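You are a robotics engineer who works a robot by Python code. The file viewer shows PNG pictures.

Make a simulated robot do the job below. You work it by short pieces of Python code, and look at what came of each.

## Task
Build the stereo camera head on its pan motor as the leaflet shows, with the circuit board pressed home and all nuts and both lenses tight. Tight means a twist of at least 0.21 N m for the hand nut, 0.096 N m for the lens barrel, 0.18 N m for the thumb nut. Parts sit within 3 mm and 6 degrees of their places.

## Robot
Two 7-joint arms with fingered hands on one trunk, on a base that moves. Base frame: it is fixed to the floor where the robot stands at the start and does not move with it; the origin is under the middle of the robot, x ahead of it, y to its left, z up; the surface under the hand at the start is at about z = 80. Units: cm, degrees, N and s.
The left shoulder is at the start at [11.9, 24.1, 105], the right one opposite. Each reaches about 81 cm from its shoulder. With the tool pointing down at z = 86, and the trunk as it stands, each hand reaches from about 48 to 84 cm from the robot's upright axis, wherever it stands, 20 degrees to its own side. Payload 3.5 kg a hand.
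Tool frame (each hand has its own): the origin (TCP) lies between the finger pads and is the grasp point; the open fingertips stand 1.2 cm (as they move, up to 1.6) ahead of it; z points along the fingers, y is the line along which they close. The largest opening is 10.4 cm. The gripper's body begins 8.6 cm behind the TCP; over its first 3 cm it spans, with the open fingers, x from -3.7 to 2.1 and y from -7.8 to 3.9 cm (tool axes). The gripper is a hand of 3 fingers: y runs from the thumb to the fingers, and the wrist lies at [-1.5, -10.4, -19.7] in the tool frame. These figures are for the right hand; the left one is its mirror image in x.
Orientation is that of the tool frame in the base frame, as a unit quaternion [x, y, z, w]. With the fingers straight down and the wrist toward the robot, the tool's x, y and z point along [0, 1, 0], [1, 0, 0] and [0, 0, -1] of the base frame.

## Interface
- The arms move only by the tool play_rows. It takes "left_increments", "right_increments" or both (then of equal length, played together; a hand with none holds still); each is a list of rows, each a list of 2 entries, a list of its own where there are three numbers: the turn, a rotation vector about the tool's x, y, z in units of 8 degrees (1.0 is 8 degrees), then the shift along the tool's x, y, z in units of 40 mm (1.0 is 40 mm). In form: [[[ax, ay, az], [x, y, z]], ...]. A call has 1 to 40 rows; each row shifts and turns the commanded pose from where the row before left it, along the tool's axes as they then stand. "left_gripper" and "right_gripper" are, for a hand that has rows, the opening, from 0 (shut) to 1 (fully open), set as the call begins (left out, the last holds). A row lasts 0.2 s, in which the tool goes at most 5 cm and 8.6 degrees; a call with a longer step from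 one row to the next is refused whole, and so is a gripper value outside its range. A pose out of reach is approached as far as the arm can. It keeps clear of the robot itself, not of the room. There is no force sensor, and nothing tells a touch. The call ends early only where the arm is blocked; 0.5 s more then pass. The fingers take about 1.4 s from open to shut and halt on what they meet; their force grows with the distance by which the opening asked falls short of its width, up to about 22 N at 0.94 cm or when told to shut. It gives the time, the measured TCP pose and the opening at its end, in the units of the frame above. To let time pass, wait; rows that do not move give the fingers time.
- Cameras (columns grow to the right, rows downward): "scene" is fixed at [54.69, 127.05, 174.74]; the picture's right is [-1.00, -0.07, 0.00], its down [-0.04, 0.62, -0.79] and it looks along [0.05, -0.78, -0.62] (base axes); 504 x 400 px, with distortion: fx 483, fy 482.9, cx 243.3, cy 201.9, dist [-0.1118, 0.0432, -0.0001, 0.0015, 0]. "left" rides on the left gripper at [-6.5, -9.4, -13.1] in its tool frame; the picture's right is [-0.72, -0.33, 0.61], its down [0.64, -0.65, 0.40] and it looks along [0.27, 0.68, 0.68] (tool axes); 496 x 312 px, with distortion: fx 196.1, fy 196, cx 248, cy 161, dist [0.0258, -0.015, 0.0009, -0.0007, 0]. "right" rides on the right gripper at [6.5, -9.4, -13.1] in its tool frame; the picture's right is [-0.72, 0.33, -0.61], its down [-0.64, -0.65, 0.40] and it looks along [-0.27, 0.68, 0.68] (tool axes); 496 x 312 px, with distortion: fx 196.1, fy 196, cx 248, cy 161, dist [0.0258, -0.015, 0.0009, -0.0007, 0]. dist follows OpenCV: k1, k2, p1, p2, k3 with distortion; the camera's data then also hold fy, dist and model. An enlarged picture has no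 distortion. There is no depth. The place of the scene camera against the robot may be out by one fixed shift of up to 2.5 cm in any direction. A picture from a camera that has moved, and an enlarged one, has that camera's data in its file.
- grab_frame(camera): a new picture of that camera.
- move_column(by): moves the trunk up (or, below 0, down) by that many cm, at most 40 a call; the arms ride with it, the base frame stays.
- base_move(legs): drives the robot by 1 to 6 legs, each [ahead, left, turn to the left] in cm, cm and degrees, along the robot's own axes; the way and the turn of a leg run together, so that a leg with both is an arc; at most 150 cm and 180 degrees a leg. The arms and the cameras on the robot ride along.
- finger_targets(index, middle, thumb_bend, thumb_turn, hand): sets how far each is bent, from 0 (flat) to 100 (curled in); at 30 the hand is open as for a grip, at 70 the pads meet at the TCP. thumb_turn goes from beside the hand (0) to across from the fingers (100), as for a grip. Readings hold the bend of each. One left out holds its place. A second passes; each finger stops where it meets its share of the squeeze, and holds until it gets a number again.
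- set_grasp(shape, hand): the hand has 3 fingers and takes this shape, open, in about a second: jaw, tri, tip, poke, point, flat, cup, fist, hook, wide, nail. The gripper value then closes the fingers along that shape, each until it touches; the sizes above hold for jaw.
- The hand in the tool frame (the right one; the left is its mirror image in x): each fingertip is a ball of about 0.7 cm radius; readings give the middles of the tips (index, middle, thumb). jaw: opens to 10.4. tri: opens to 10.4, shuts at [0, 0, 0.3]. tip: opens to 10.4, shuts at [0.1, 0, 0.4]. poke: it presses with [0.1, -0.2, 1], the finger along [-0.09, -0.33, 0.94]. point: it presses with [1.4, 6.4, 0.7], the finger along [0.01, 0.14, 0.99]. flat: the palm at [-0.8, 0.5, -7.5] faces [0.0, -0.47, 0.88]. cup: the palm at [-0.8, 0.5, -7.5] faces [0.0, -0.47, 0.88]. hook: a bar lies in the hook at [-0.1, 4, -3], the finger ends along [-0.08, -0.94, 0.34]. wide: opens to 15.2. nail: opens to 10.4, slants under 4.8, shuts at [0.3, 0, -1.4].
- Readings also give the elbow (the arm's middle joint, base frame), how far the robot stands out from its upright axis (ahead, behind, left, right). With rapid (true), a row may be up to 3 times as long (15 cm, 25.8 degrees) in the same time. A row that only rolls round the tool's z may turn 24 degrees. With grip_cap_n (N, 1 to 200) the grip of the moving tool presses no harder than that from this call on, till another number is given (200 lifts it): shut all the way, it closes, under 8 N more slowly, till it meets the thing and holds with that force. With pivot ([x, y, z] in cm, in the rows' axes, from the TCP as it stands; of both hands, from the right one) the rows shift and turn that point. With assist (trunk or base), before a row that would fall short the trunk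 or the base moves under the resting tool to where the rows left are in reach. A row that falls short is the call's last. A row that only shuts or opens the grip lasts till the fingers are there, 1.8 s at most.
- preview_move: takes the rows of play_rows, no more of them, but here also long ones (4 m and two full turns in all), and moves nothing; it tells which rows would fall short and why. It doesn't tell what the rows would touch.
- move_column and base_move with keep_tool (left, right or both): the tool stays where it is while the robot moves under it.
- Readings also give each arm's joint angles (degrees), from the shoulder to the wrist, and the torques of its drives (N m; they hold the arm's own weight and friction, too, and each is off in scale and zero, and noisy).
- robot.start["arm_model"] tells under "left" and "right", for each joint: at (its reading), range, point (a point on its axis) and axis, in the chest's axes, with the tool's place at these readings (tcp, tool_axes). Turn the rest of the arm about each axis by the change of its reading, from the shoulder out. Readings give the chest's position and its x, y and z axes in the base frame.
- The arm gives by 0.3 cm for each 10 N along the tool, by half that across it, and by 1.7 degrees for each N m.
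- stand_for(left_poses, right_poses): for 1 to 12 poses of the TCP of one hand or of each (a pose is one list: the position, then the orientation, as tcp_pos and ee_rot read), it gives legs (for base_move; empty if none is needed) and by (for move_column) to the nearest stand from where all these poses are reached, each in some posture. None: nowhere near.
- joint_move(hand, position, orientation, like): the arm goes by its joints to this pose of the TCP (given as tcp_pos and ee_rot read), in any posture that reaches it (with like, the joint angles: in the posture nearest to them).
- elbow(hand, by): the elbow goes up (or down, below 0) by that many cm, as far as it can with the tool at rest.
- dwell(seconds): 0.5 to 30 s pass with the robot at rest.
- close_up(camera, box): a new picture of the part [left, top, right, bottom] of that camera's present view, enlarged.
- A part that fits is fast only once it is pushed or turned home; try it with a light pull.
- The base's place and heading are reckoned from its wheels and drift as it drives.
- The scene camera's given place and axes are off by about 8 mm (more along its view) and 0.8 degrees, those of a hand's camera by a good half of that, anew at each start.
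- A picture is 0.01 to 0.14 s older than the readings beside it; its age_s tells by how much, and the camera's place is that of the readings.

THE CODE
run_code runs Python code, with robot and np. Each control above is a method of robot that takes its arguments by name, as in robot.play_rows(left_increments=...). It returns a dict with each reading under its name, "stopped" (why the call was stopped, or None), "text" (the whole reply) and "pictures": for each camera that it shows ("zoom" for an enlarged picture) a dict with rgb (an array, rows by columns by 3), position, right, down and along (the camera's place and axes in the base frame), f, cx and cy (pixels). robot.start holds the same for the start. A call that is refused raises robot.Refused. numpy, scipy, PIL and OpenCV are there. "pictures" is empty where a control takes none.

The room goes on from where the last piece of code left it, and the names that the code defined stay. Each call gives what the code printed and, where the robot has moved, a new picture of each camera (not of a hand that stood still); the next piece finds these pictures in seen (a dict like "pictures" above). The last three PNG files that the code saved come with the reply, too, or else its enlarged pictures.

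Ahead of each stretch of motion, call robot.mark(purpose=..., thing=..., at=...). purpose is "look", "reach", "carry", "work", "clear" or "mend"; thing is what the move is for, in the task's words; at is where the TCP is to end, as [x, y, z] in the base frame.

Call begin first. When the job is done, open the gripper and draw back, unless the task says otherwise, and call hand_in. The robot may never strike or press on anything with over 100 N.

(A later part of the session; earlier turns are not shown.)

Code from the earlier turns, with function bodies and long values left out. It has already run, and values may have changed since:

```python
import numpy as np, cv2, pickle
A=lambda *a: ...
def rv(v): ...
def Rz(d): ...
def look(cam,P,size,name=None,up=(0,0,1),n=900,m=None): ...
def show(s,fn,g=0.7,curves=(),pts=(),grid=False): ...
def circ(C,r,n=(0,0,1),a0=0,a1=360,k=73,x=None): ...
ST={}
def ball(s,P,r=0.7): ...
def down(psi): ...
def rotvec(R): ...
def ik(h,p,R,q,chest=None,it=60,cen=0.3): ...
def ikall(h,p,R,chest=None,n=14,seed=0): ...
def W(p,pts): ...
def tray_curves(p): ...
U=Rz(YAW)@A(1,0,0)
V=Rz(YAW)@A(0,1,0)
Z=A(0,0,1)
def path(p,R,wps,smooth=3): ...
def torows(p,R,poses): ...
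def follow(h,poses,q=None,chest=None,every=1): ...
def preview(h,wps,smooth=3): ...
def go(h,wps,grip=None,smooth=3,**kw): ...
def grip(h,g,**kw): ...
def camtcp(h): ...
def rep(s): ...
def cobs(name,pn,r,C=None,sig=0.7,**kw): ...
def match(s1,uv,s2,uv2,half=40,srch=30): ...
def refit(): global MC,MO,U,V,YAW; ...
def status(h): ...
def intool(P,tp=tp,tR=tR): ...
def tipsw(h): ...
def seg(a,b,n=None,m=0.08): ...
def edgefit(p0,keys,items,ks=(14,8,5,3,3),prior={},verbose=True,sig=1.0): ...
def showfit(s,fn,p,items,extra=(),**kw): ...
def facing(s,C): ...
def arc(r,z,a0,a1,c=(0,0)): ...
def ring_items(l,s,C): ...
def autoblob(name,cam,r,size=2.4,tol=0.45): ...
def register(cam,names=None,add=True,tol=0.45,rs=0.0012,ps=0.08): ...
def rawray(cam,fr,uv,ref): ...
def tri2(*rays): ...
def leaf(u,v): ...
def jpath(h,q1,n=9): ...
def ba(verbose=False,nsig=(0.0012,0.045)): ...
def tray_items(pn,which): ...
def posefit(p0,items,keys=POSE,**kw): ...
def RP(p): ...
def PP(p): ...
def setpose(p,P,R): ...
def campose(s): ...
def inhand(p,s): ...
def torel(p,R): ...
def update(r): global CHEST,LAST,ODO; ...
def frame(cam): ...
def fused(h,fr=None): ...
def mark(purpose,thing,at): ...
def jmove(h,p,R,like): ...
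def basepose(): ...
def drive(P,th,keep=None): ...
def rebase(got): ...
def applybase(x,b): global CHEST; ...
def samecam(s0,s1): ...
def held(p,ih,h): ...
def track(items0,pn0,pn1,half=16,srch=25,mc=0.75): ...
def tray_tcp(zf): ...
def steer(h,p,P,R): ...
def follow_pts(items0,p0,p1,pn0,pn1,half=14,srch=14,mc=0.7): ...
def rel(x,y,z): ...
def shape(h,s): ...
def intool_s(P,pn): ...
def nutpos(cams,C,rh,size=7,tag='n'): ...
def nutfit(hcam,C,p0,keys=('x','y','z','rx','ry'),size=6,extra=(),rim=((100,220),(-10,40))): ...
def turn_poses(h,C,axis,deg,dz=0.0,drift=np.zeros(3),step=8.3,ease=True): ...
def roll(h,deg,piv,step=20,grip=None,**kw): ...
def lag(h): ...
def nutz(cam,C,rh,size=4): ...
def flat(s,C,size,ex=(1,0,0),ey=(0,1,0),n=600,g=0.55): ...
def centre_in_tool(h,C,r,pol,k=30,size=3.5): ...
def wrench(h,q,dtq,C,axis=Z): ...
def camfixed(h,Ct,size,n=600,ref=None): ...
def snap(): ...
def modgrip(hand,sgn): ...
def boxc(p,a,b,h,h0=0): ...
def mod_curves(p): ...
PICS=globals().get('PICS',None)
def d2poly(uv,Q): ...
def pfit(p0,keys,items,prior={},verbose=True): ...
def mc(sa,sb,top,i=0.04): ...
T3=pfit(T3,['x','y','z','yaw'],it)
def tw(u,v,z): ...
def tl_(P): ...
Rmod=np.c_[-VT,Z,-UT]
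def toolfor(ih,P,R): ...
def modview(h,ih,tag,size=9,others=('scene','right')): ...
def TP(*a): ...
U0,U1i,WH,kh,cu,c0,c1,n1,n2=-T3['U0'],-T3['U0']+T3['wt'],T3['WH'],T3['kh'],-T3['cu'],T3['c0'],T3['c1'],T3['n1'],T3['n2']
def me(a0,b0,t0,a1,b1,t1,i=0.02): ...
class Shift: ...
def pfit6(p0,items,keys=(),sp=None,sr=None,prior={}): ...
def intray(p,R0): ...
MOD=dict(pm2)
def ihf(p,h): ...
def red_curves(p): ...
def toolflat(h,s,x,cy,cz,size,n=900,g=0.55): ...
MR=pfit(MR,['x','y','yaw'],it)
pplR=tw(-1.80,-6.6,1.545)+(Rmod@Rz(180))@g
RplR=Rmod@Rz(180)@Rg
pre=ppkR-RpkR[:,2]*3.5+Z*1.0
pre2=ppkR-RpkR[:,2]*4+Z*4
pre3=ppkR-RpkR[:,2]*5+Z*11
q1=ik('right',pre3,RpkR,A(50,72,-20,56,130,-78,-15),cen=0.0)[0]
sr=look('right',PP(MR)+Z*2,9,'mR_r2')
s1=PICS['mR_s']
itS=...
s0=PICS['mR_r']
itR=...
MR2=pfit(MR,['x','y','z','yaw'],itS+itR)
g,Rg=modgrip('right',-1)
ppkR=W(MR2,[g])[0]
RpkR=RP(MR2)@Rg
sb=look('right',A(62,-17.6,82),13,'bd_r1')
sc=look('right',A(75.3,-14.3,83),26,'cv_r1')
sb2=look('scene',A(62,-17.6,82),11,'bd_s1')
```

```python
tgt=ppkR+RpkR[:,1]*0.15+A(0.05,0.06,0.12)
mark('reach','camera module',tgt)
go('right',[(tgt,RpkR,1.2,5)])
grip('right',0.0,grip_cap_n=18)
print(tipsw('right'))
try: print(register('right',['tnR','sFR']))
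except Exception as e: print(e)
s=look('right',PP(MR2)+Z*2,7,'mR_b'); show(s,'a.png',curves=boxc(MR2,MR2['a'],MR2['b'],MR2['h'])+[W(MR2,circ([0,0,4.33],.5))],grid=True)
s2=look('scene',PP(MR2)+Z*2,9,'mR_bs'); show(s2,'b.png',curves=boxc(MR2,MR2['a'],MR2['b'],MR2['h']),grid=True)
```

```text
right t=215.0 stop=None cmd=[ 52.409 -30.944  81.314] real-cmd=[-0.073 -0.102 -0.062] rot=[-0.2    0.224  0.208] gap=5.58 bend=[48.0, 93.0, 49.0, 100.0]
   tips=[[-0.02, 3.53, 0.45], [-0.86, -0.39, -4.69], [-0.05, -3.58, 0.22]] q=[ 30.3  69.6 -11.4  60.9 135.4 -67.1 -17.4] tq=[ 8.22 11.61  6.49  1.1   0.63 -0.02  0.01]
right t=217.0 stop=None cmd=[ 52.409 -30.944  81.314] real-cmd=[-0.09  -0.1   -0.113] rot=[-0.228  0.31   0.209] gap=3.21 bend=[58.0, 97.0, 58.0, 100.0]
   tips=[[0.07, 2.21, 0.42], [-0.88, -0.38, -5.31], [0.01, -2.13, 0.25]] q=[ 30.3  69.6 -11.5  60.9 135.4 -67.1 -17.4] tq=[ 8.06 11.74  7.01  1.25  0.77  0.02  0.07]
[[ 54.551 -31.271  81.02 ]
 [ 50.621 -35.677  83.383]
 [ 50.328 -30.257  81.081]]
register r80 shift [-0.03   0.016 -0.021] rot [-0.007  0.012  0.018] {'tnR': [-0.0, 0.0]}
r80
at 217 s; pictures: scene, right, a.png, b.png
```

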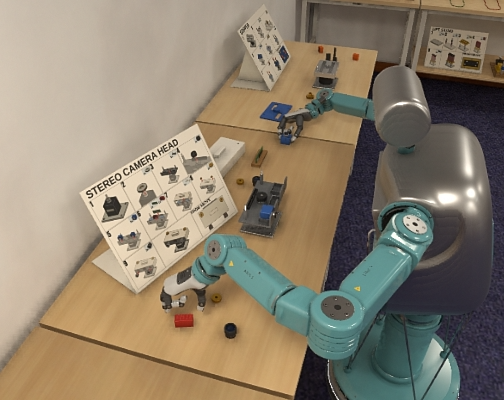

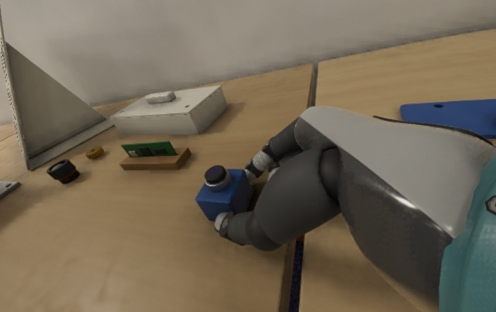

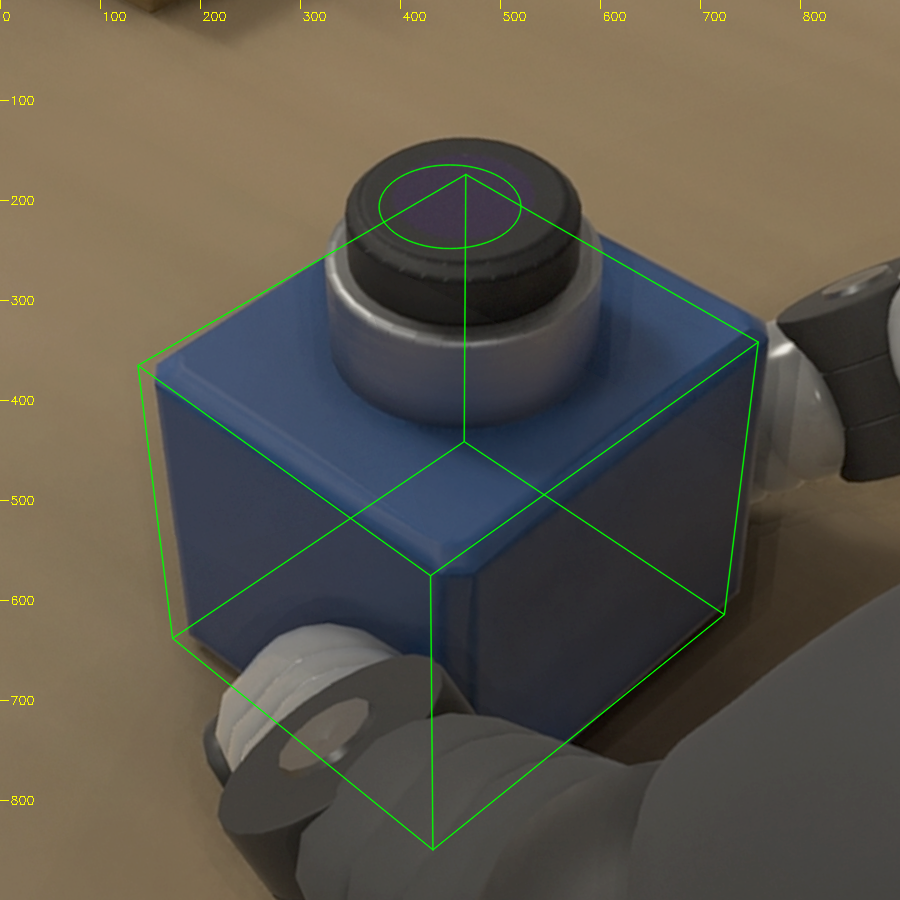

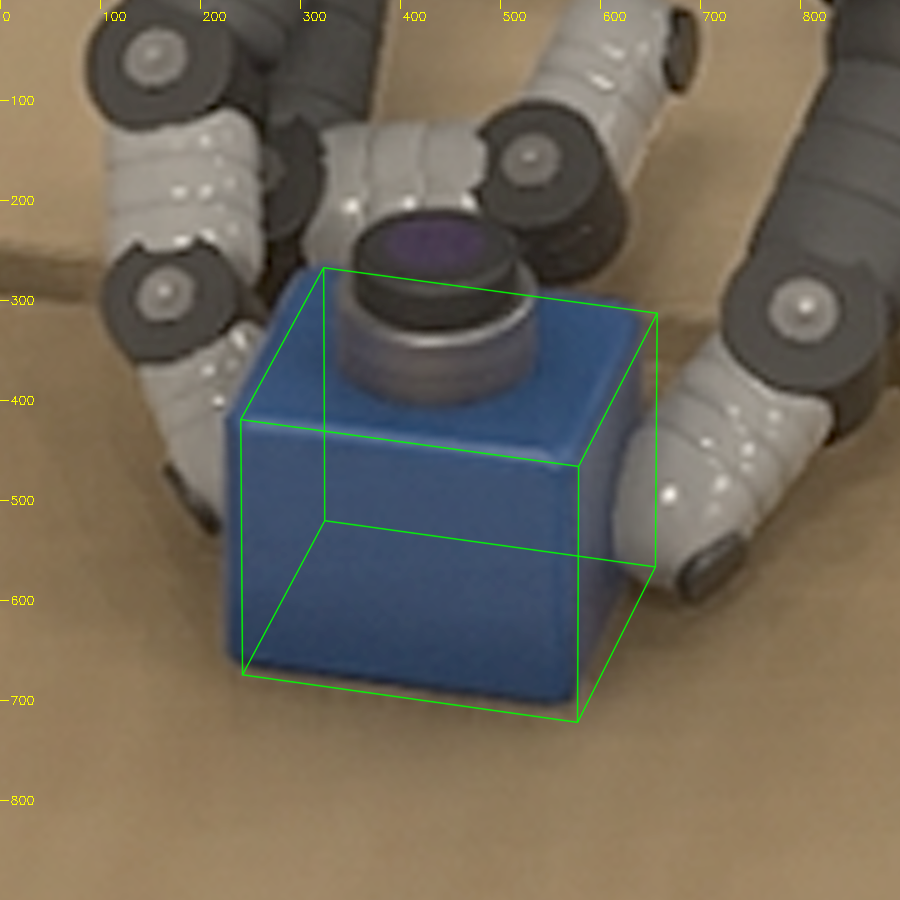

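```python
itR=[(s,mc(-1,-1,1,.06),[(455,560)],4),(s,mc(-1,1,1,.05),[(160,370)],4),(s,mc(1,-1,1,.05),[(763,330)],4),(s,mc(-1,1,0),[(190,632)],4),(s,mc(1,-1,0),[(737,592)],4),(s,lambda p:[[0,0,p['H']]],[(462,197)],3),
(s2,mc(1,1,1,.06),[(232,412)],4),(s2,mc(-1,1,1,.06),[(565,457)],4),(s2,mc(1,1,0),[(229,657)],4),(s2,mc(-1,1,0),[(568,703)],4),(s2,mc(-1,-1,1),[(640,308)],5),(s2,mc(1,-1,1),[(305,268)],5),(s2,lambda p:[[0,0,p['H']]],[(436,241)],3)]
MR3=pfit6(MR2,itR)
ihF=ihf(MR3,'right'); ihL=inhand(MR3,s); print(ihF,ihL)
RmodR=Rmod@Rz(180)
ph,Rh=toolfor(ihF,tw(-1.55,-6.6,1.545+3.7),RmodR); print(ph,Rh)
p0,R0=ST['right']['p'],ST['right']['R']
Rmid=R0@rv(0.5*rotvec(R0.T@Rh))
wps=[(p0+Z*1.5,R0,0.8,5),(p0+Z*7,R0,2.5,8),(0.5*(p0+ph)+Z*9.5-U*1,Rmid,4,8),(ph+Z*3-V*2.5-U*0.5,Rh,3.5,8),(ph,Rh,1.5,5)]
preview('right',wps)
```

```text
dx [ 0.143 -0.092  0.054 -0.423 -0.552  1.393] sd [0.023 0.026 0.015 0.42  0.376 0.414] res [-0.2, -0.3, -0.9, 0.9, 0.2, 0.4, -1.7, 0.5, 0.7, -0.2, -0.7, 1.0, -1.6, -0.8, -0.4, -0.7, -1.5, -1.2, 0.9, -1.0, 0.5, -0.0, -1.0, 0.7, -1.1, 0.2]
(array([-0.498,  0.049,  1.52 ]), array([[ 0.024,  0.545,  0.838],
       [ 1.   , -0.021, -0.015],
       [ 0.009,  0.838, -0.545]])) (array([-0.482,  0.087,  1.5  ]), array([[ 0.024,  0.545,  0.838],
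       [ 1.   , -0.02 , -0.016],
       [ 0.008,  0.838, -0.546]]))
[55.337 10.822 94.391] [[-0.814  0.227  0.535]
 [ 0.201  0.974 -0.107]
 [-0.545  0.021 -0.838]]
  own IK: worst err 0.00, least margin 8, end q [101.  48. -68. 136.  72. -65.  -9.]
26 rows: every row is in reach
right fingertips at the last pose, as now bent (base frame): [[56.1, 13.3, 94.0], [53.3, 11.2, 99.3], [55.1, 9.0, 94.1]]
at 217 s; pictures: scene
```

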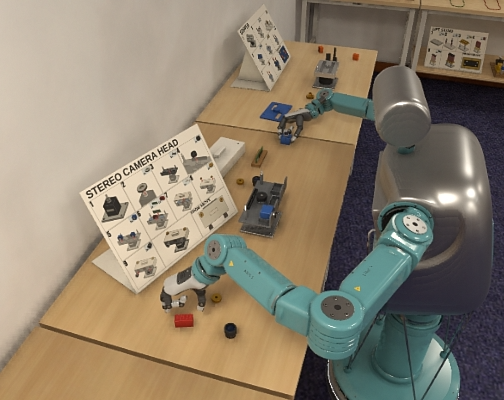

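```python
mark('carry','camera module',ph)
go('right',wps[:2])
if ST['right']['gap']>2.8:
    go('right',wps[2:])
try: print(register('right',['sFL','sFR','tnR']))
except Exception as e: print(e)
pm=held(MOD,ihF,'right'); intray(pm,RmodR)
C=PP(pm)+RP(pm)[:,2]*2-Z*1.0
s=look('right',C,8.5,'mR_e_h'); show(s,'a.png',grid=True,g=0.5)
s2=look('scene',C,8,'mR_e_s'); show(s2,'b.png',grid=True,g=0.6)
show(s,'c.png',g=0.5,curves=boxc(pm,pm['a'],pm['b'],pm['h'])+[W(pm,circ([0,0,pm['H']],0.5))]+tray_curves(T3))
```

```text
right t=218.7 stop=None cmd=[ 52.409 -30.944  88.314] real-cmd=[-0.087 -0.086 -0.061] rot=[ 0.229 -0.093  0.134] gap=3.09 bend=[58.0, 100.0, 58.0, 100.0]
   tips=[[-0.12, 2.19, 0.4], [-0.93, -0.4, -5.77], [0.01, -2.13, 0.25]] q=[ 29.4  76.3  -7.5  67.  137.5 -67.5  -9.5] tq=[ 8.31 11.96  7.73  0.87  0.85  0.08  0.03]
right t=223.4 stop=None cmd=[55.337 10.822 94.391] real-cmd=[-0.149  0.008 -0.011] rot=[0.001 0.073 0.119] gap=3.0 bend=[59.0, 100.0, 58.0, 100.0]
   tips=[[-0.04, 2.16, 0.33], [-0.93, -0.4, -5.77], [-0.13, -2.29, 0.35]] q=[-19.  142.   44.7 136.   68.5 -19.2  14.9] tq=[ 9.58  2.25  6.11 -2.2  -0.08  0.25  0.11]
register r81 shift [-0.082  0.071 -0.017] rot [0.019 0.025 0.02 ] {'sFL': [-0.0, -0.0], 'sFR': [-0.01, 0.0]}
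r81
in tray [-1.698 -6.621  5.232] rot (about u,v,z) [-0.014  0.072  0.119]
at 223 s; pictures: scene, right, a.png, b.png, c.png
```

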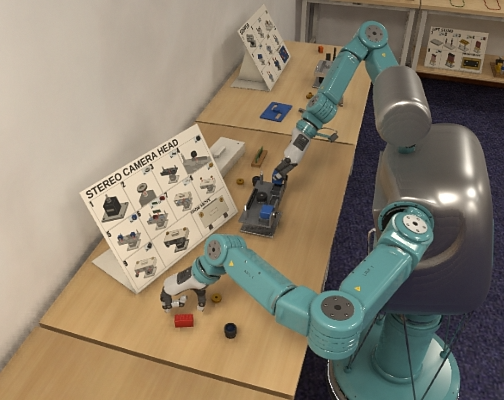

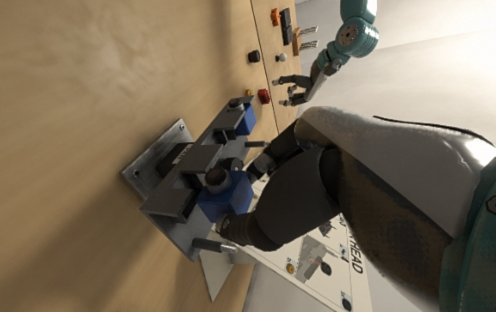

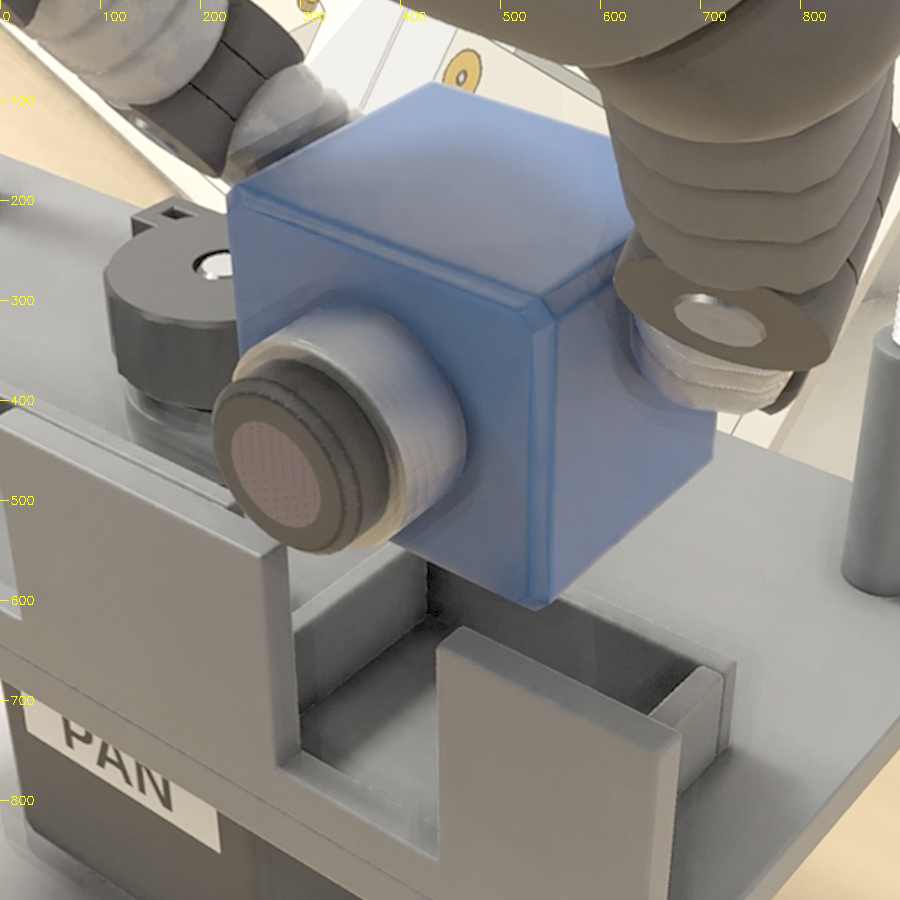

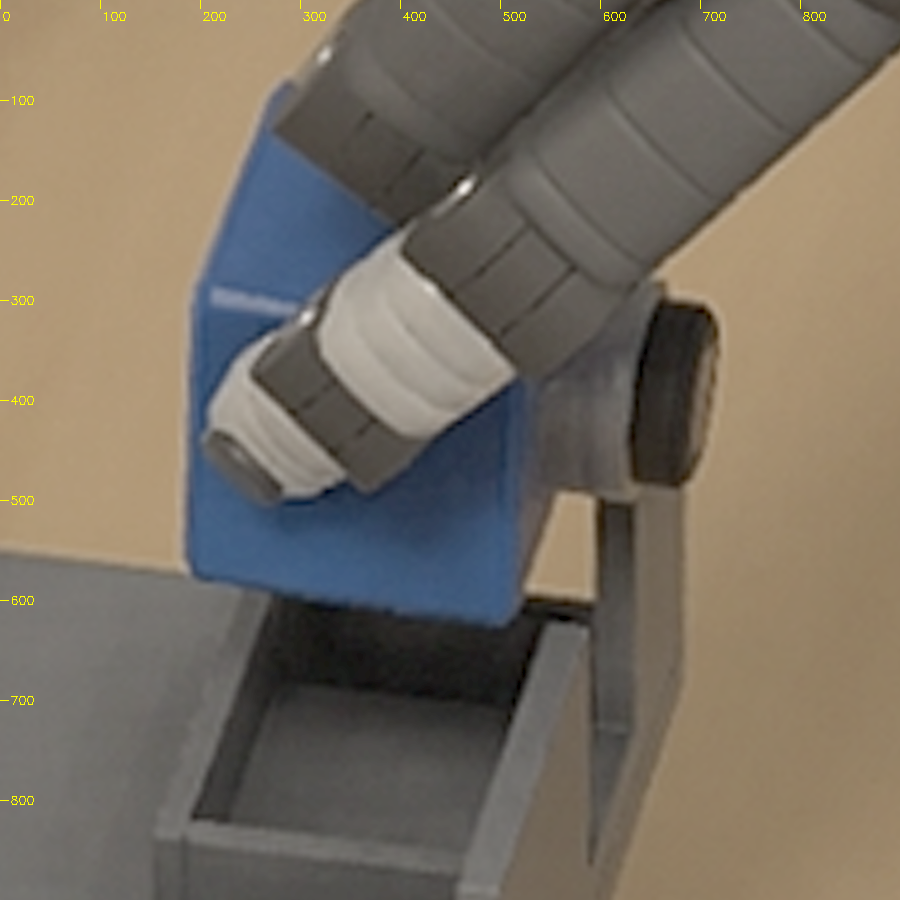

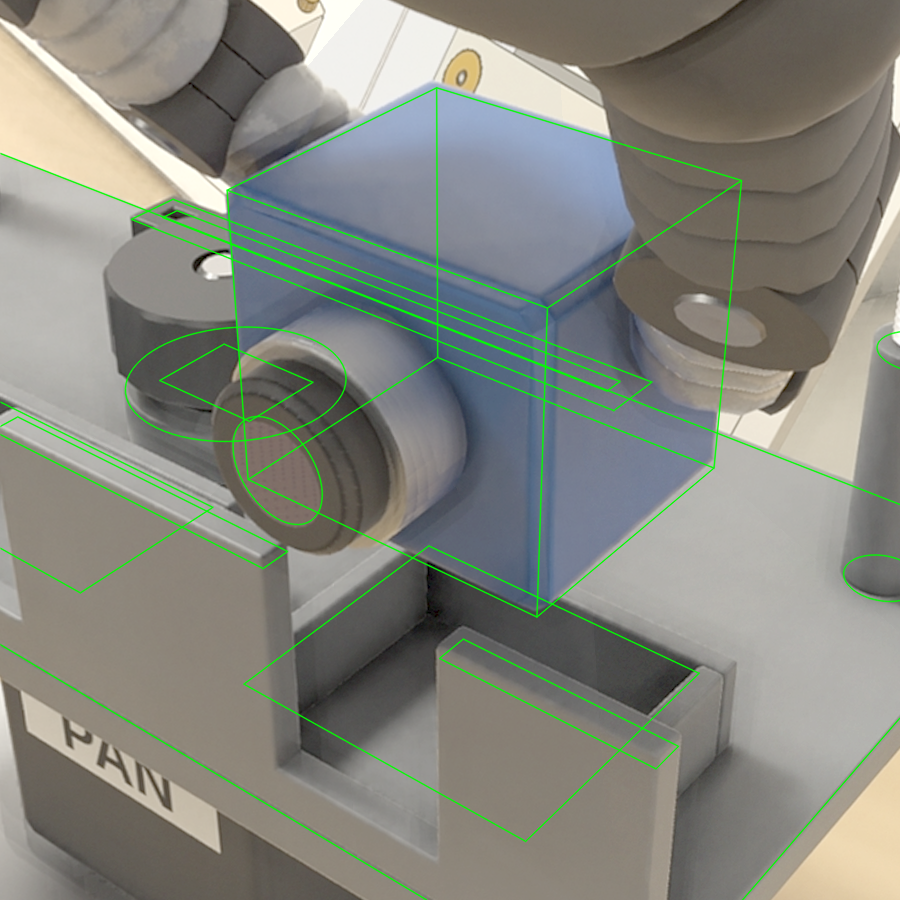

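```python
itT=[(s,TP(U0,-9.965,WH),[(660,760)],3),(s,TP(U1i,-9.965,WH),[(680,735)],3),(s,TP(U0,-n2,WH),[(438,648)],3),(s,TP(U1i,-n2,WH),[(463,627)],3),(s,TP(U0,-n1,WH),[(261,559)],3),(s,TP(U1i,-n1,WH),[(286,543)],3),(s,TP(U0,-n1,.444),[(278,767)],3),(s,TP(U0,-n2,.444),[(438,862)],3),
 (s,TP(cu,-c1,kh),[(702,666)],3),(s,TP(cu,-c0,0),[(428,614)],3)]
Th=pfit(T3,['x','y','z','yaw'],itT,prior=dict(x=.1,y=.1,z=.1,yaw=.15)); print('tray seen by hand cam - T3',tl_(PP(Th)))
sh=Shift(s,Th)
itM=[(sh,mc(-1,-1,1,.06),[(541,312)],4),(sh,mc(-1,1,1,.05),[(540,603)],4),(sh,mc(-1,1,0,.05),[(711,459)],4),(sh,mc(1,-1,0,.04),[(437,86)],4),(sh,mc(1,-1,1,.05),[(232,193)],4),
(sh,me(1,-1,0,1,-1,1),[(260,171),(400,100)],2),(sh,me(-1,-1,0,1,-1,0),[(480,95),(600,130)],2),(sh,me(-1,1,0,-1,1,1),[(580,578),(690,479)],2),(sh,me(-1,1,1,1,1,1),[(420,556),(510,597)],2),(sh,me(1,1,1,1,-1,1),[(230,240),(237,330)],2),
(sh,lambda p:circ([0,0,p['H']],0.5),[(250,422),(295,527),(231,450),(320,495)],2),
(s2,mc(1,-1,0,.06),[(203,295)],5),(s2,mc(1,1,0,.05),[(194,572)],5),(s2,mc(1,1,1,.05),[(508,620)],5),(s2,me(1,1,0,1,1,1),[(250,589),(470,623)],3),(s2,me(1,-1,0,1,1,0),[(191,340),(186,530)],3),(s2,me(-1,-1,0,1,-1,0),[(225,210),(265,105)],3)]
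pm2=pfit6(pm,itM); intray(pm2,RmodR)
ihF=ihf(pm2,'right'); ihL=inhand(setpose(pm2,sh.R@PP(pm2)+sh.t,sh.R@RP(pm2)),s)
```

```text
{'x': (59.495, 0.054), 'y': (16.732, 0.031), 'z': (88.251, 0.05), 'yaw': (-12.239, 0.134)} res [1.2, 0.8, 0.3, -0.0, -0.4, 0.1, -0.1, -0.4, -0.5, 0.3, -0.4, 0.6, 0.2, -1.7, -0.7, -1.8, 0.8, 0.6, -0.4, 0.2, 0.1, 0.0, 1.1, 0.0]
tray seen by hand cam - T3 [[0.013 0.007 0.106]]
dx [-0.028 -0.026  0.007 -0.152 -1.963 -0.426] sd [0.013 0.015 0.013 0.419 0.265 0.272] res [0.1, -0.1, 0.7, -0.4, 0.1, 1.2, 0.2, 0.4, -0.0, -0.3, 1.4, 0.1, -0.0, 1.1, -1.7, -0.4, -1.3, -0.1, -0.8, -1.6, -0.7, 0.3, 0.4, -0.1, 0.5, -0.9, 0.6, -0.4, -0.1, -0.8, 0.2, 0.1, 0.9, 0.7, 1.6, 2.2]
in tray [-1.721 -6.652  5.239] rot (about u,v,z) [ 0.252 -1.878 -0.307]
at 223 s; pictures: none, as the robot has not moved
```

```python
pa,Ra=steer('right',pm2,tw(-1.66,-6.6,4.3),RmodR); pb,Rb=steer('right',pm2,tw(-1.76,-6.6,2.9),RmodR)
go('right',[(pa,Ra,0.5,3),(pb,Rb,0.45,3)])
pm=held(MOD,ihF,'right'); intray(pm,RmodR)
C=PP(pm)+RP(pm)[:,2]*2-Z*0.5
s2=look('scene',C,8,'mR_f_s'); show(s2,'b.png',g=0.6,curves=boxc(pm,pm['a'],pm['b'],pm['h'])+tray_curves(T3))
s=look('right',C,8.5,'mR_f_h'); show(s,'a.png',g=0.5)
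```

```text
right t=225.4 stop=None cmd=[55.342 10.873 92.087] real-cmd=[ 0.025 -0.067 -0.07 ] rot=[-0.216 -0.093 -0.259] gap=3.05 bend=[58.0, 100.0, 58.0, 100.0]
   tips=[[-0.04, 2.16, 0.33], [-0.93, -0.4, -5.77], [-0.06, -2.32, 0.3]] q=[-30.2 137.4  53.4 135.6  69.  -27.2   9.6] tq=[10.19  2.35  6.61 -1.32 -0.15  0.34  0.1 ]
in tray [-1.57  -6.647  2.841] rot (about u,v,z) [-0.181 -0.21  -0.378]
at 225 s; pictures: scene, right, b.png, a.png
```

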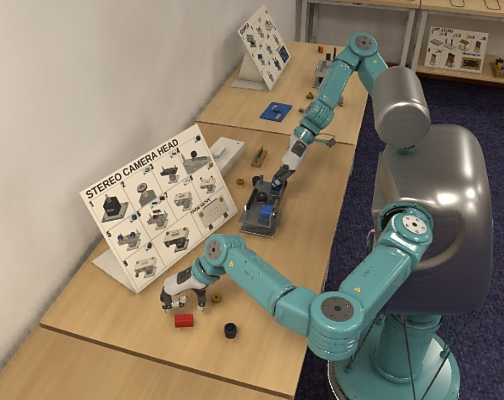

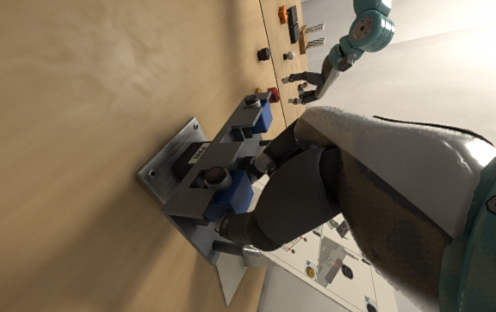

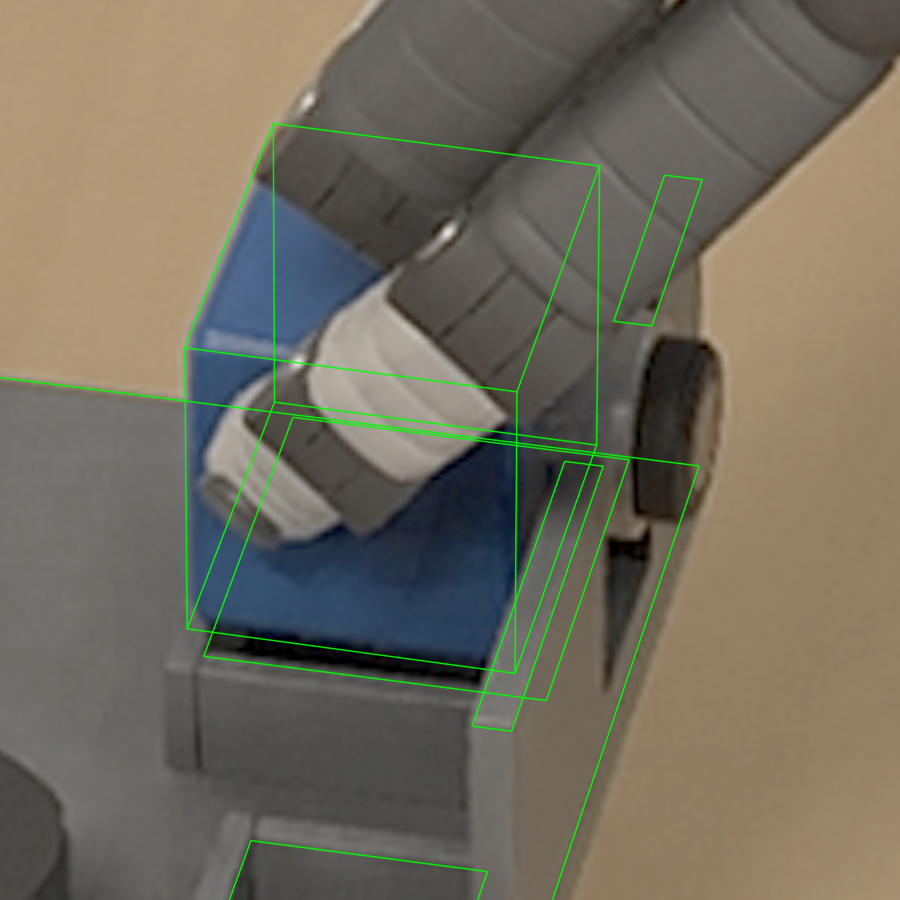

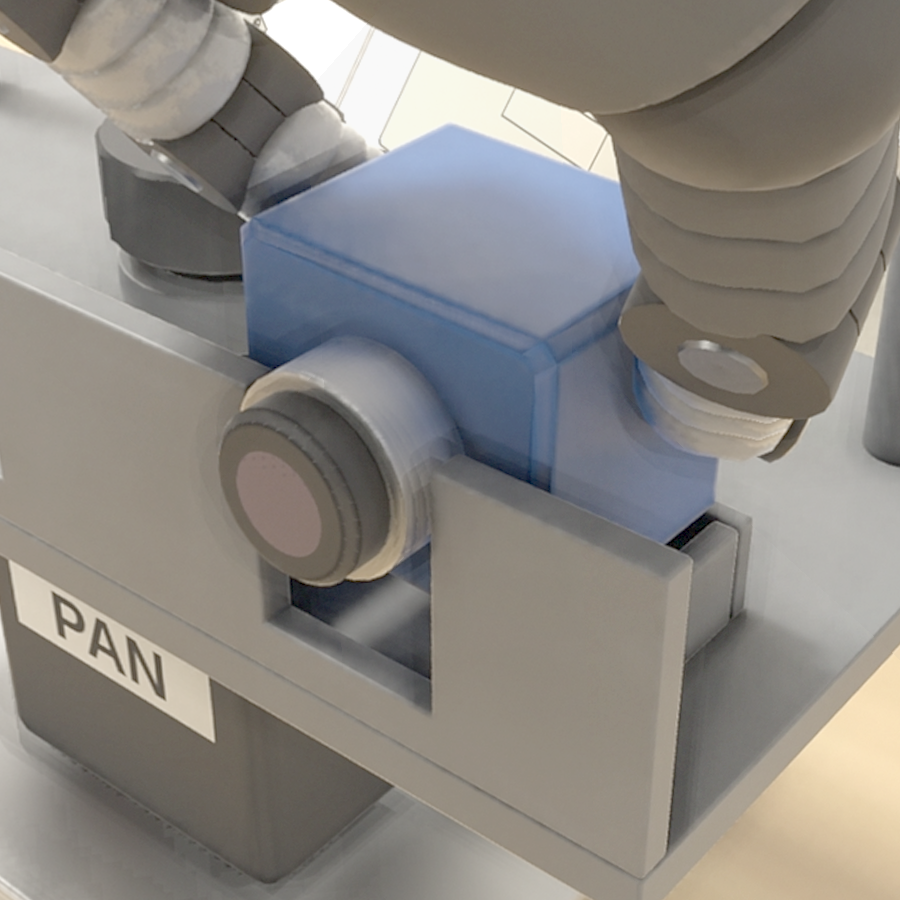

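```python
pa,Ra=steer('right',pm,tw(-1.79,-6.6,2.84),RmodR)
go('right',[(pa,Ra,0.15,3)])
pm=held(MOD,ihF,'right'); intray(pm,RmodR); e=tl_(PP(pm))[0]
if abs(e[0]+1.80)<0.075 and abs(e[1]+6.6)<0.09:
    pb,Rb=steer('right',pm,tw(-1.80,-6.6,2.2),RmodR)
    go('right',[(pb,Rb,0.2,3)]); pm=held(MOD,ihF,'right'); intray(pm,RmodR)
C=PP(pm)+RP(pm)[:,2]*2-Z*0.5
s2=look('scene',C,8,'mR_g_s'); show(s2,'b.png',g=0.6,curves=boxc(pm,pm['a'],pm['b'],pm['h'])+tray_curves(T3))
s=look('right',C,8.5,'mR_g_h'); show(s,'a.png',g=0.5)
```

```text
right t=226.2 stop=None cmd=[55.138 10.954 92.09 ] real-cmd=[ 0.007 -0.065 -0.037] rot=[ 0.053 -0.277 -0.175] gap=3.05 bend=[58.0, 100.0, 58.0, 100.0]
   tips=[[-0.04, 2.16, 0.33], [-0.93, -0.4, -5.77], [-0.06, -2.32, 0.3]] q=[-30.3 137.   53.3 135.9  68.9 -26.6   9.3] tq=[10.3   2.84  6.67 -1.2  -0.05  0.45  0.14]
in tray [-1.807 -6.595  2.876] rot (about u,v,z) [ 0.301 -0.123  0.084]
right t=227.6 stop=None cmd=[55.148 10.954 91.417] real-cmd=[ 0.016 -0.052  0.065] rot=[-0.201 -0.001 -0.003] gap=3.05 bend=[59.0, 100.0, 58.0, 100.0]
   tips=[[-0.04, 2.16, 0.33], [-0.93, -0.4, -5.77], [-0.14, -2.36, 0.34]] q=[-30.9 137.6  53.  135.7  68.3 -26.7   9.6] tq=[11.12  2.57  6.27 -1.61 -0.02  0.33  0.01]
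in tray [-1.797 -6.588  2.297] rot (about u,v,z) [-0.306  0.217  0.171]
at 228 s; pictures: scene, right, b.png, a.png
```

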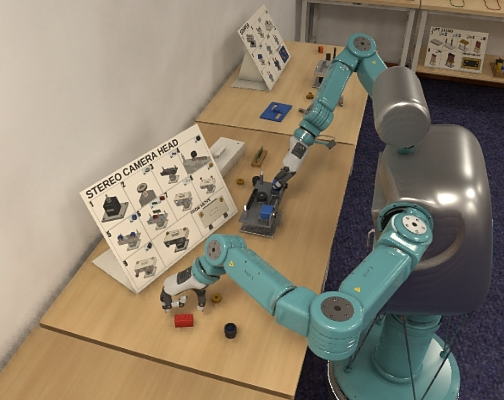

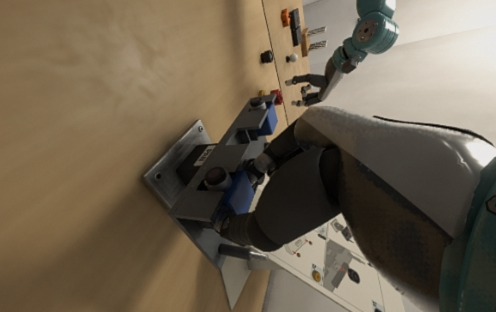

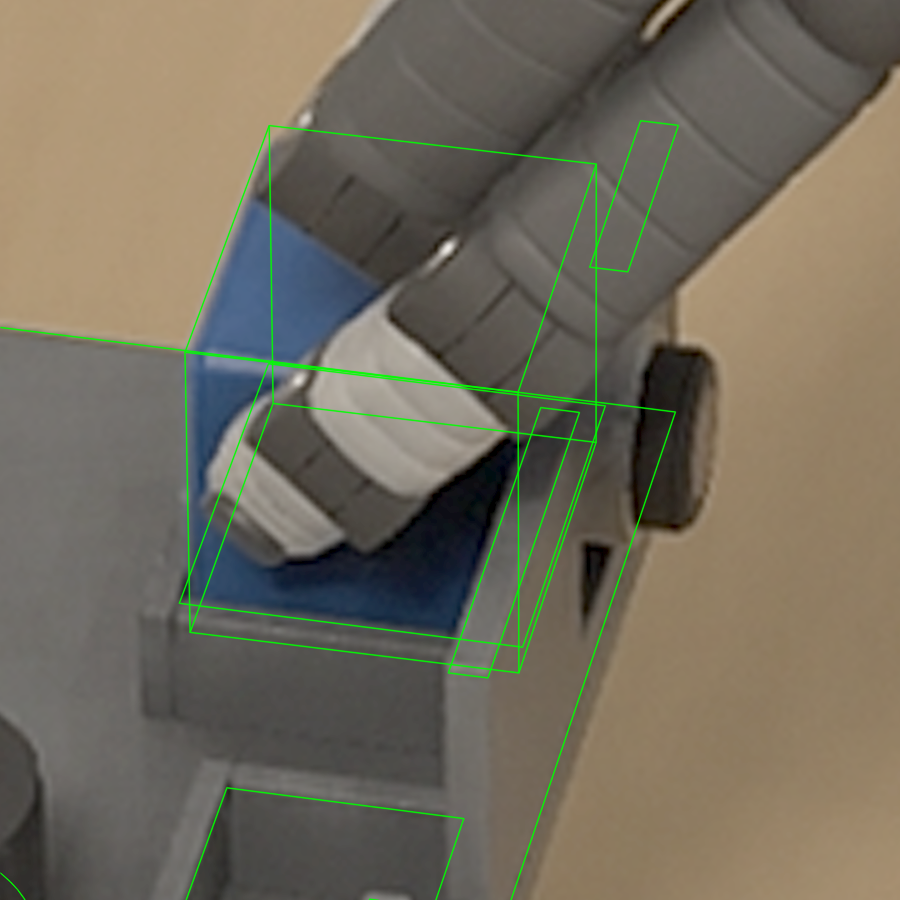

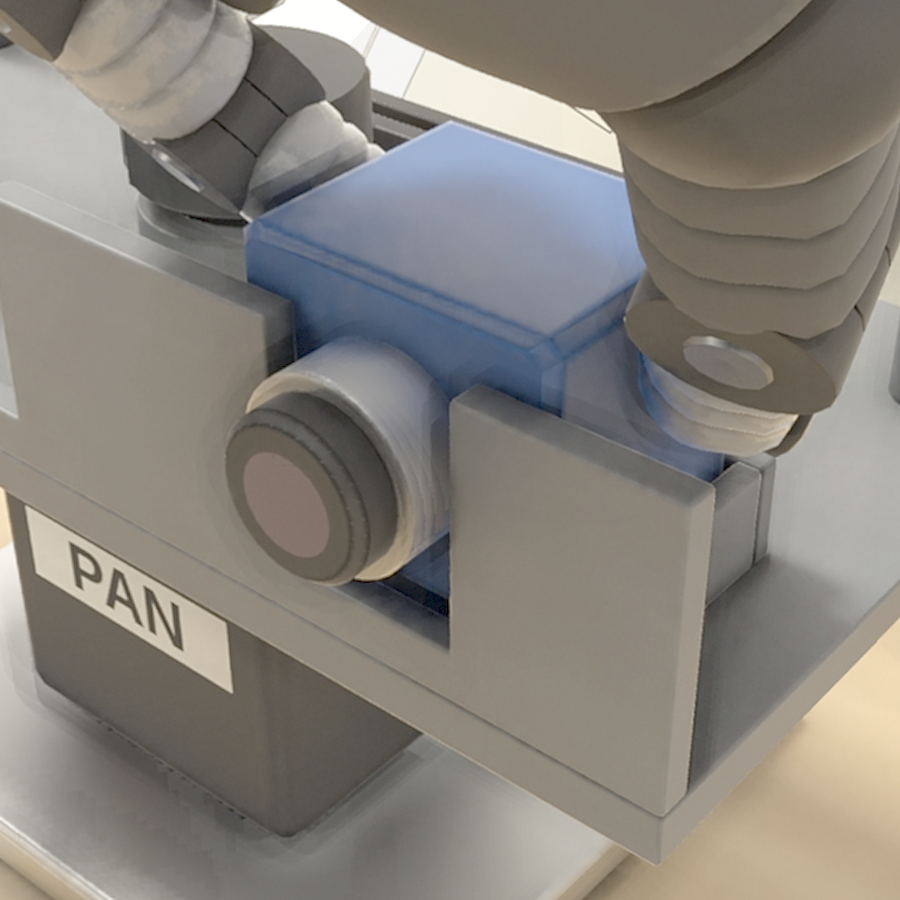

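```python
pb,Rb=steer('right',pm,tw(-1.80,-6.6,1.62),RmodR)
go('right',[(pb,Rb,0.25,3)]); pm=held(MOD,ihF,'right'); intray(pm,RmodR)
mark('clear','camera module',pb)
grip('right',0.44)
sb,sb2=PICS['bd_r1'],PICS['bd_s1']
B=dict(x=62.0,y=-17.8,z=79.95,yaw=-12.7,rx=0,ry=0,L=4.2,t=0.115,top=3.3,hh=1.1,hu=1.5,hv=4.9,lean=0.0)
def bp(su,sv,z): return lambda p:[[su*p['t']+p['lean']*((p[z] if isinstance(z,str) else z)-p['hh']),sv*p['L'],p[z] if isinstance(z,str) else z]]
def hp(su,sv,top): return lambda p:[[su*p['hu'],sv*p['hv'],p['hh']*top]]
it=[(sb,bp(-1,1,'top'),[(301,288)],2),(sb,bp(1,1,'top'),[(312,285)],2),(sb,bp(-1,-1,'top'),[(626,487)],2),(sb,bp(1,-1,'top'),[(639,482)],2),(sb,bp(-1,-1,'hh'),[(619,632)],3),(sb,bp(1,-1,'hh'),[(633,629)],3),
(sb,hp(-1,1,1),[(200,415)],2),(sb,hp(-1,-1,1),[(563,688)],2),(sb,hp(1,-1,1),[(757,622)],2),(sb,hp(-1,1,0),[(203,481)],2),(sb,hp(-1,-1,0),[(561,766)],2),(sb,hp(1,-1,0),[(752,696)],2),
(sb2,bp(1,1,'top'),[(348,543)],3),(sb2,bp(-1,1,'top'),[(366,546)],3),(sb2,bp(1,-1,'top'),[(532,187)],3),(sb2,bp(-1,-1,'top'),[(548,189)],3),(sb2,bp(1,1,'hh'),[(350,697)],4),(sb2,bp(-1,1,'hh'),[(367,699)],4),
(sb2,hp(1,1,1),[(215,711)],3),(sb2,hp(-1,1,1),[(469,748)],3),(sb2,hp(-1,-1,1),[(680,319)],3),(sb2,hp(1,-1,1),[(436,281)],3),(sb2,hp(1,1,0),[(215,789)],3),(sb2,hp(-1,1,0),[(468,826)],3),(sb2,hp(-1,-1,0),[(680,392)],3)]
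B=pfit(B,['x','y','z','yaw','L','t','top','hh','hu','hv','lean'],it)
RB=RP(B)
for nm,off,uvs in [('big',0.25,[(392,388),(452,421),(453,509),(394,470)]),('small',0.2,[(486,471),(560,517),(559,567),(486,515)]),('conn',0.25,[(316,367),(356,392),(357,439),(318,413)])]:
    print(nm,[np.round((np.ravel(sb.onplane(A(*uv),PP(B)-RB[:,0]*(B['t']+off),RB[:,0]))-PP(B))@RB,2).tolist() for uv in uvs])
pm=setpose(MOD,tw(-1.80,-6.6,1.545),RmodR); C=PP(pm)+RP(pm)[:,2]*2
s2=look('scene',C,8,'mR_h_s'); show(s2,'b.png',g=0.6,curves=boxc(pm,pm['a'],pm['b'],pm['h'])+tray_curves(T3))
s=look('right',C,8.5,'mR_h_h'); show(s,'a.png',g=0.5)
```

```text
right t=228.8 stop=None cmd=[55.138 10.942 90.736] real-cmd=[-0.02  -0.088  0.033] rot=[ 0.075 -0.228  0.185] gap=3.05 bend=[58.0, 100.0, 58.0, 100.0]
   tips=[[0.04, 2.2, 0.36], [-0.93, -0.4, -5.77], [-0.14, -2.36, 0.34]] q=[-33.  136.7  53.4 136.3  64.1 -27.2  11.8] tq=[ 9.97  1.93  5.37 -1.11 -0.07  0.27  0.  ]
in tray [-1.824 -6.632  1.592] rot (about u,v,z) [ 0.318 -0.164  0.189]
right t=230.1 stop=None cmd=[55.138 10.942 90.736] real-cmd=[-0.096 -0.057 -0.1  ] rot=[ 0.078 -0.078  0.067] gap=4.63 bend=[52.0, 94.0, 52.0, 100.0]
   tips=[[-0.17, 2.95, 0.47], [-0.89, -0.36, -4.78], [-0.03, -3.04, 0.33]] q=[-33.3 136.7  53.4 136.4  63.8 -27.3  12.1] tq=[10.65  2.2   6.21 -1.19 -0.05  0.33  0.06]
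{'x': (61.979, 0.011), 'y': (-17.691, 0.011), 'z': (79.93, 0.017), 'yaw': (-12.593, 0.096), 'L': (4.208, 0.017), 't': (0.106, 0.011), 'top': (3.265, 0.021), 'hh': (1.136, 0.021), 'hu': (1.578, 0.01), 'hv': (4.986, 0.016), 'lean': (0.006, 0.008)} res [-0.1, 0.4, -0.5, 0.2, 0.2, 0.2, 0.0, -0.4, -0.2, -0.1, 0.1, 0.4, 0.3, -0.4, 0.2, -0.7, 0.1, -0.3, 0.2, 0.4, 0.1, 0.1, -0.0, -0.1, -0.2, -0.7, 0.1, -0.5, -0.0, 0.4, -0.2, 0.3, -0.1, 1.0, -0.1, 0.8, 0.1, 0.4, 0.2, -0.3, 0.5, 0.6, 0.2, -0.2, -0.2, 0.3, -0.1, -0.4, 0.8, -0.5]
big [[-0.36, 1.09, 2.76], [-0.36, -0.52, 2.84], [-0.36, -0.55, 1.48], [-0.36, 1.06, 1.45]]
small [[-0.31, -1.31, 2.37], [-0.31, -3.09, 2.41], [-0.31, -3.09, 1.66], [-0.31, -1.32, 1.69]]
conn [[-0.36, 3.34, 2.29], [-0.36, 2.13, 2.31], [-0.36, 2.13, 1.54], [-0.36, 3.31, 1.52]]
at 230 s; pictures: scene, right, b.png, a.png
```

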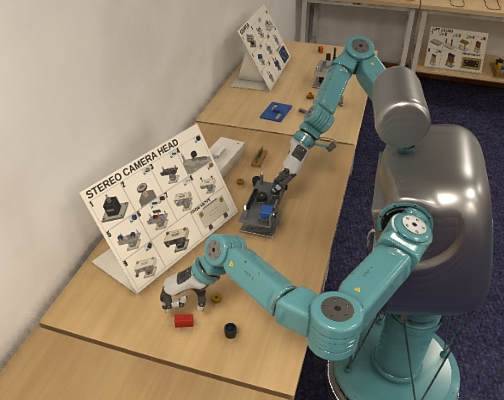

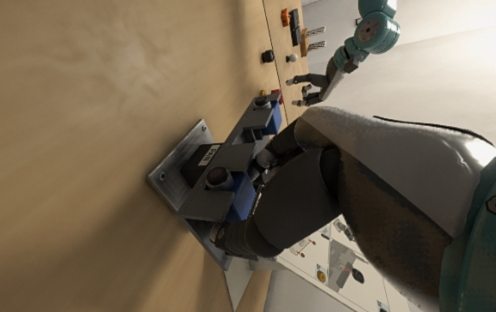

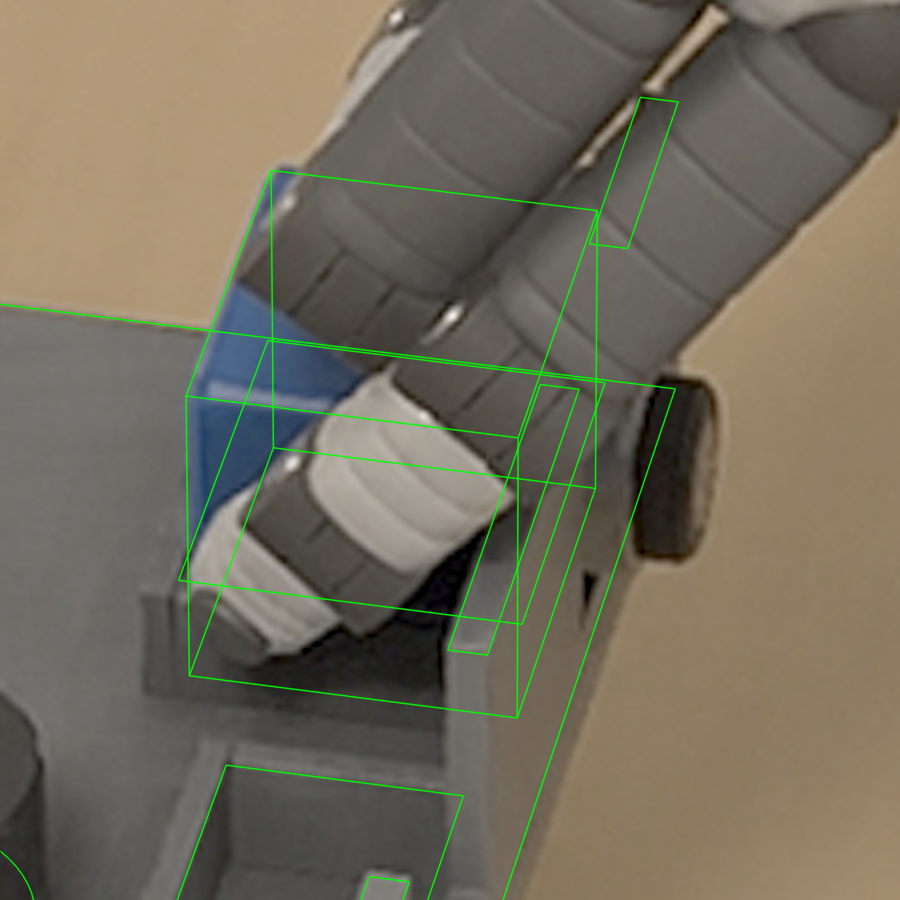

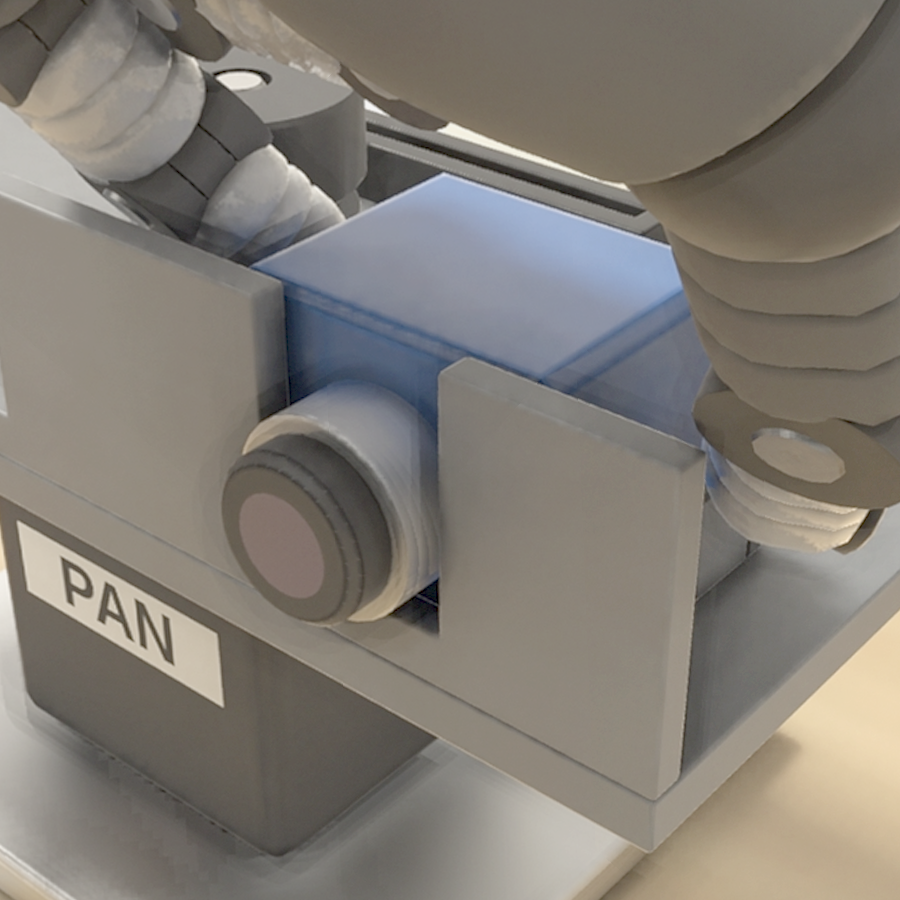

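```python
pR,RR=ST['right']['p'],ST['right']['R']
pBD=W(B,[[0,-1.6,2.8+0.35]])[0]; RBD=down(B['yaw'])
wR=[(pR-RR[:,2]*3+Z*0.6,RR,1.2,8),(pR-RR[:,2]*5+Z*4-V*3,RR,3,8),(pBD+Z*11,RBD,4,8),(pBD+Z*3.2,RBD,2.5,8)]
preview('right',wR)
pl=tw(2.92,-1.6,3.1)
ps=path(pR,RR,wR+[(pBD,RBD,4,8),(pBD+Z*14,RBD,4,8),(pl+Z*6,down(T3['yaw']),4,8),(pl,down(T3['yaw']),4,8)]); follow('right',ps)
```

```text
own IK: worst err 0.00, least margin 6, end q [-29. 121.  33. 106.  77. -41.  52.]
24 rows: every row is in reach
right fingertips at the last pose, as now bent (base frame): [[64.8, -19.6, 85.9], [61.3, -19.7, 91.1], [58.8, -18.2, 86.0]]
  own IK: worst err 10.60, least margin 0, end q [-53. 146.  80. 115.  70. -82.  97.]
at 230 s; pictures: scene
```

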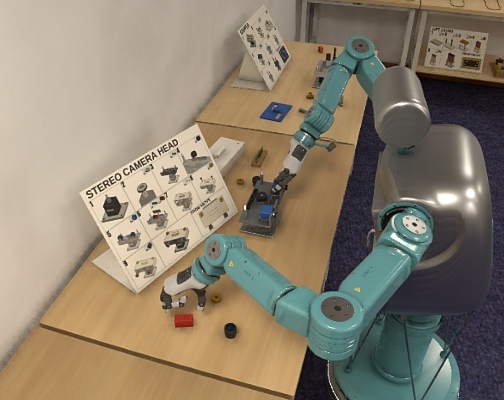

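```python
am=robot.start['arm_model']['right']
print([j['range'] for j in (am['joints'] if 'joints' in am else am.values()) if isinstance(j,dict) and 'range' in j])
def pv(h,wps,cm=10,deg=20):
    ps=path(ST[h]['p'],ST[h]['R'],[(p,R,cm,deg) for p,R,*_ in wps],smooth=1)
    rows=torows(ST[h]['p'],ST[h]['R'],ps); 
    r=robot.preview_move(**{h+'_increments':rows}); print(len(rows),r['text'][:900])
pv('right',wR+[(pBD,RBD),(pBD+Z*14,RBD),(pl+Z*6,down(T3['yaw'])),(pl,down(T3['yaw']))])
for x in ikall('right',pl+Z*3,down(T3['yaw']),n=20): print(x)
```

```text
[]
16 right hand would fall short: row 15, 16 (row 15: joint 2 at its end (1 is at the shoulder); short by 7.6 cm and 0.0 degrees; another posture of the arm reaches the last pose; with assist the robot looks for a place from which the rows are in reach)
right fingertips at the last pose, as now bent (base frame): [[65.0, 14.2, 90.8], [61.5, 14.1, 96.0], [59.1, 15.6, 90.9]]
(array([ 130.881,   19.576,  -98.392,  110.471, -105.485,   82.727,  -87.006]), np.float64(32.27279645055026))
(array([118.347,  19.925, -85.003, 110.5  ,  66.695, -94.685,  88.819]), np.float64(20.314840766613784))
at 230 s; pictures: scene
```

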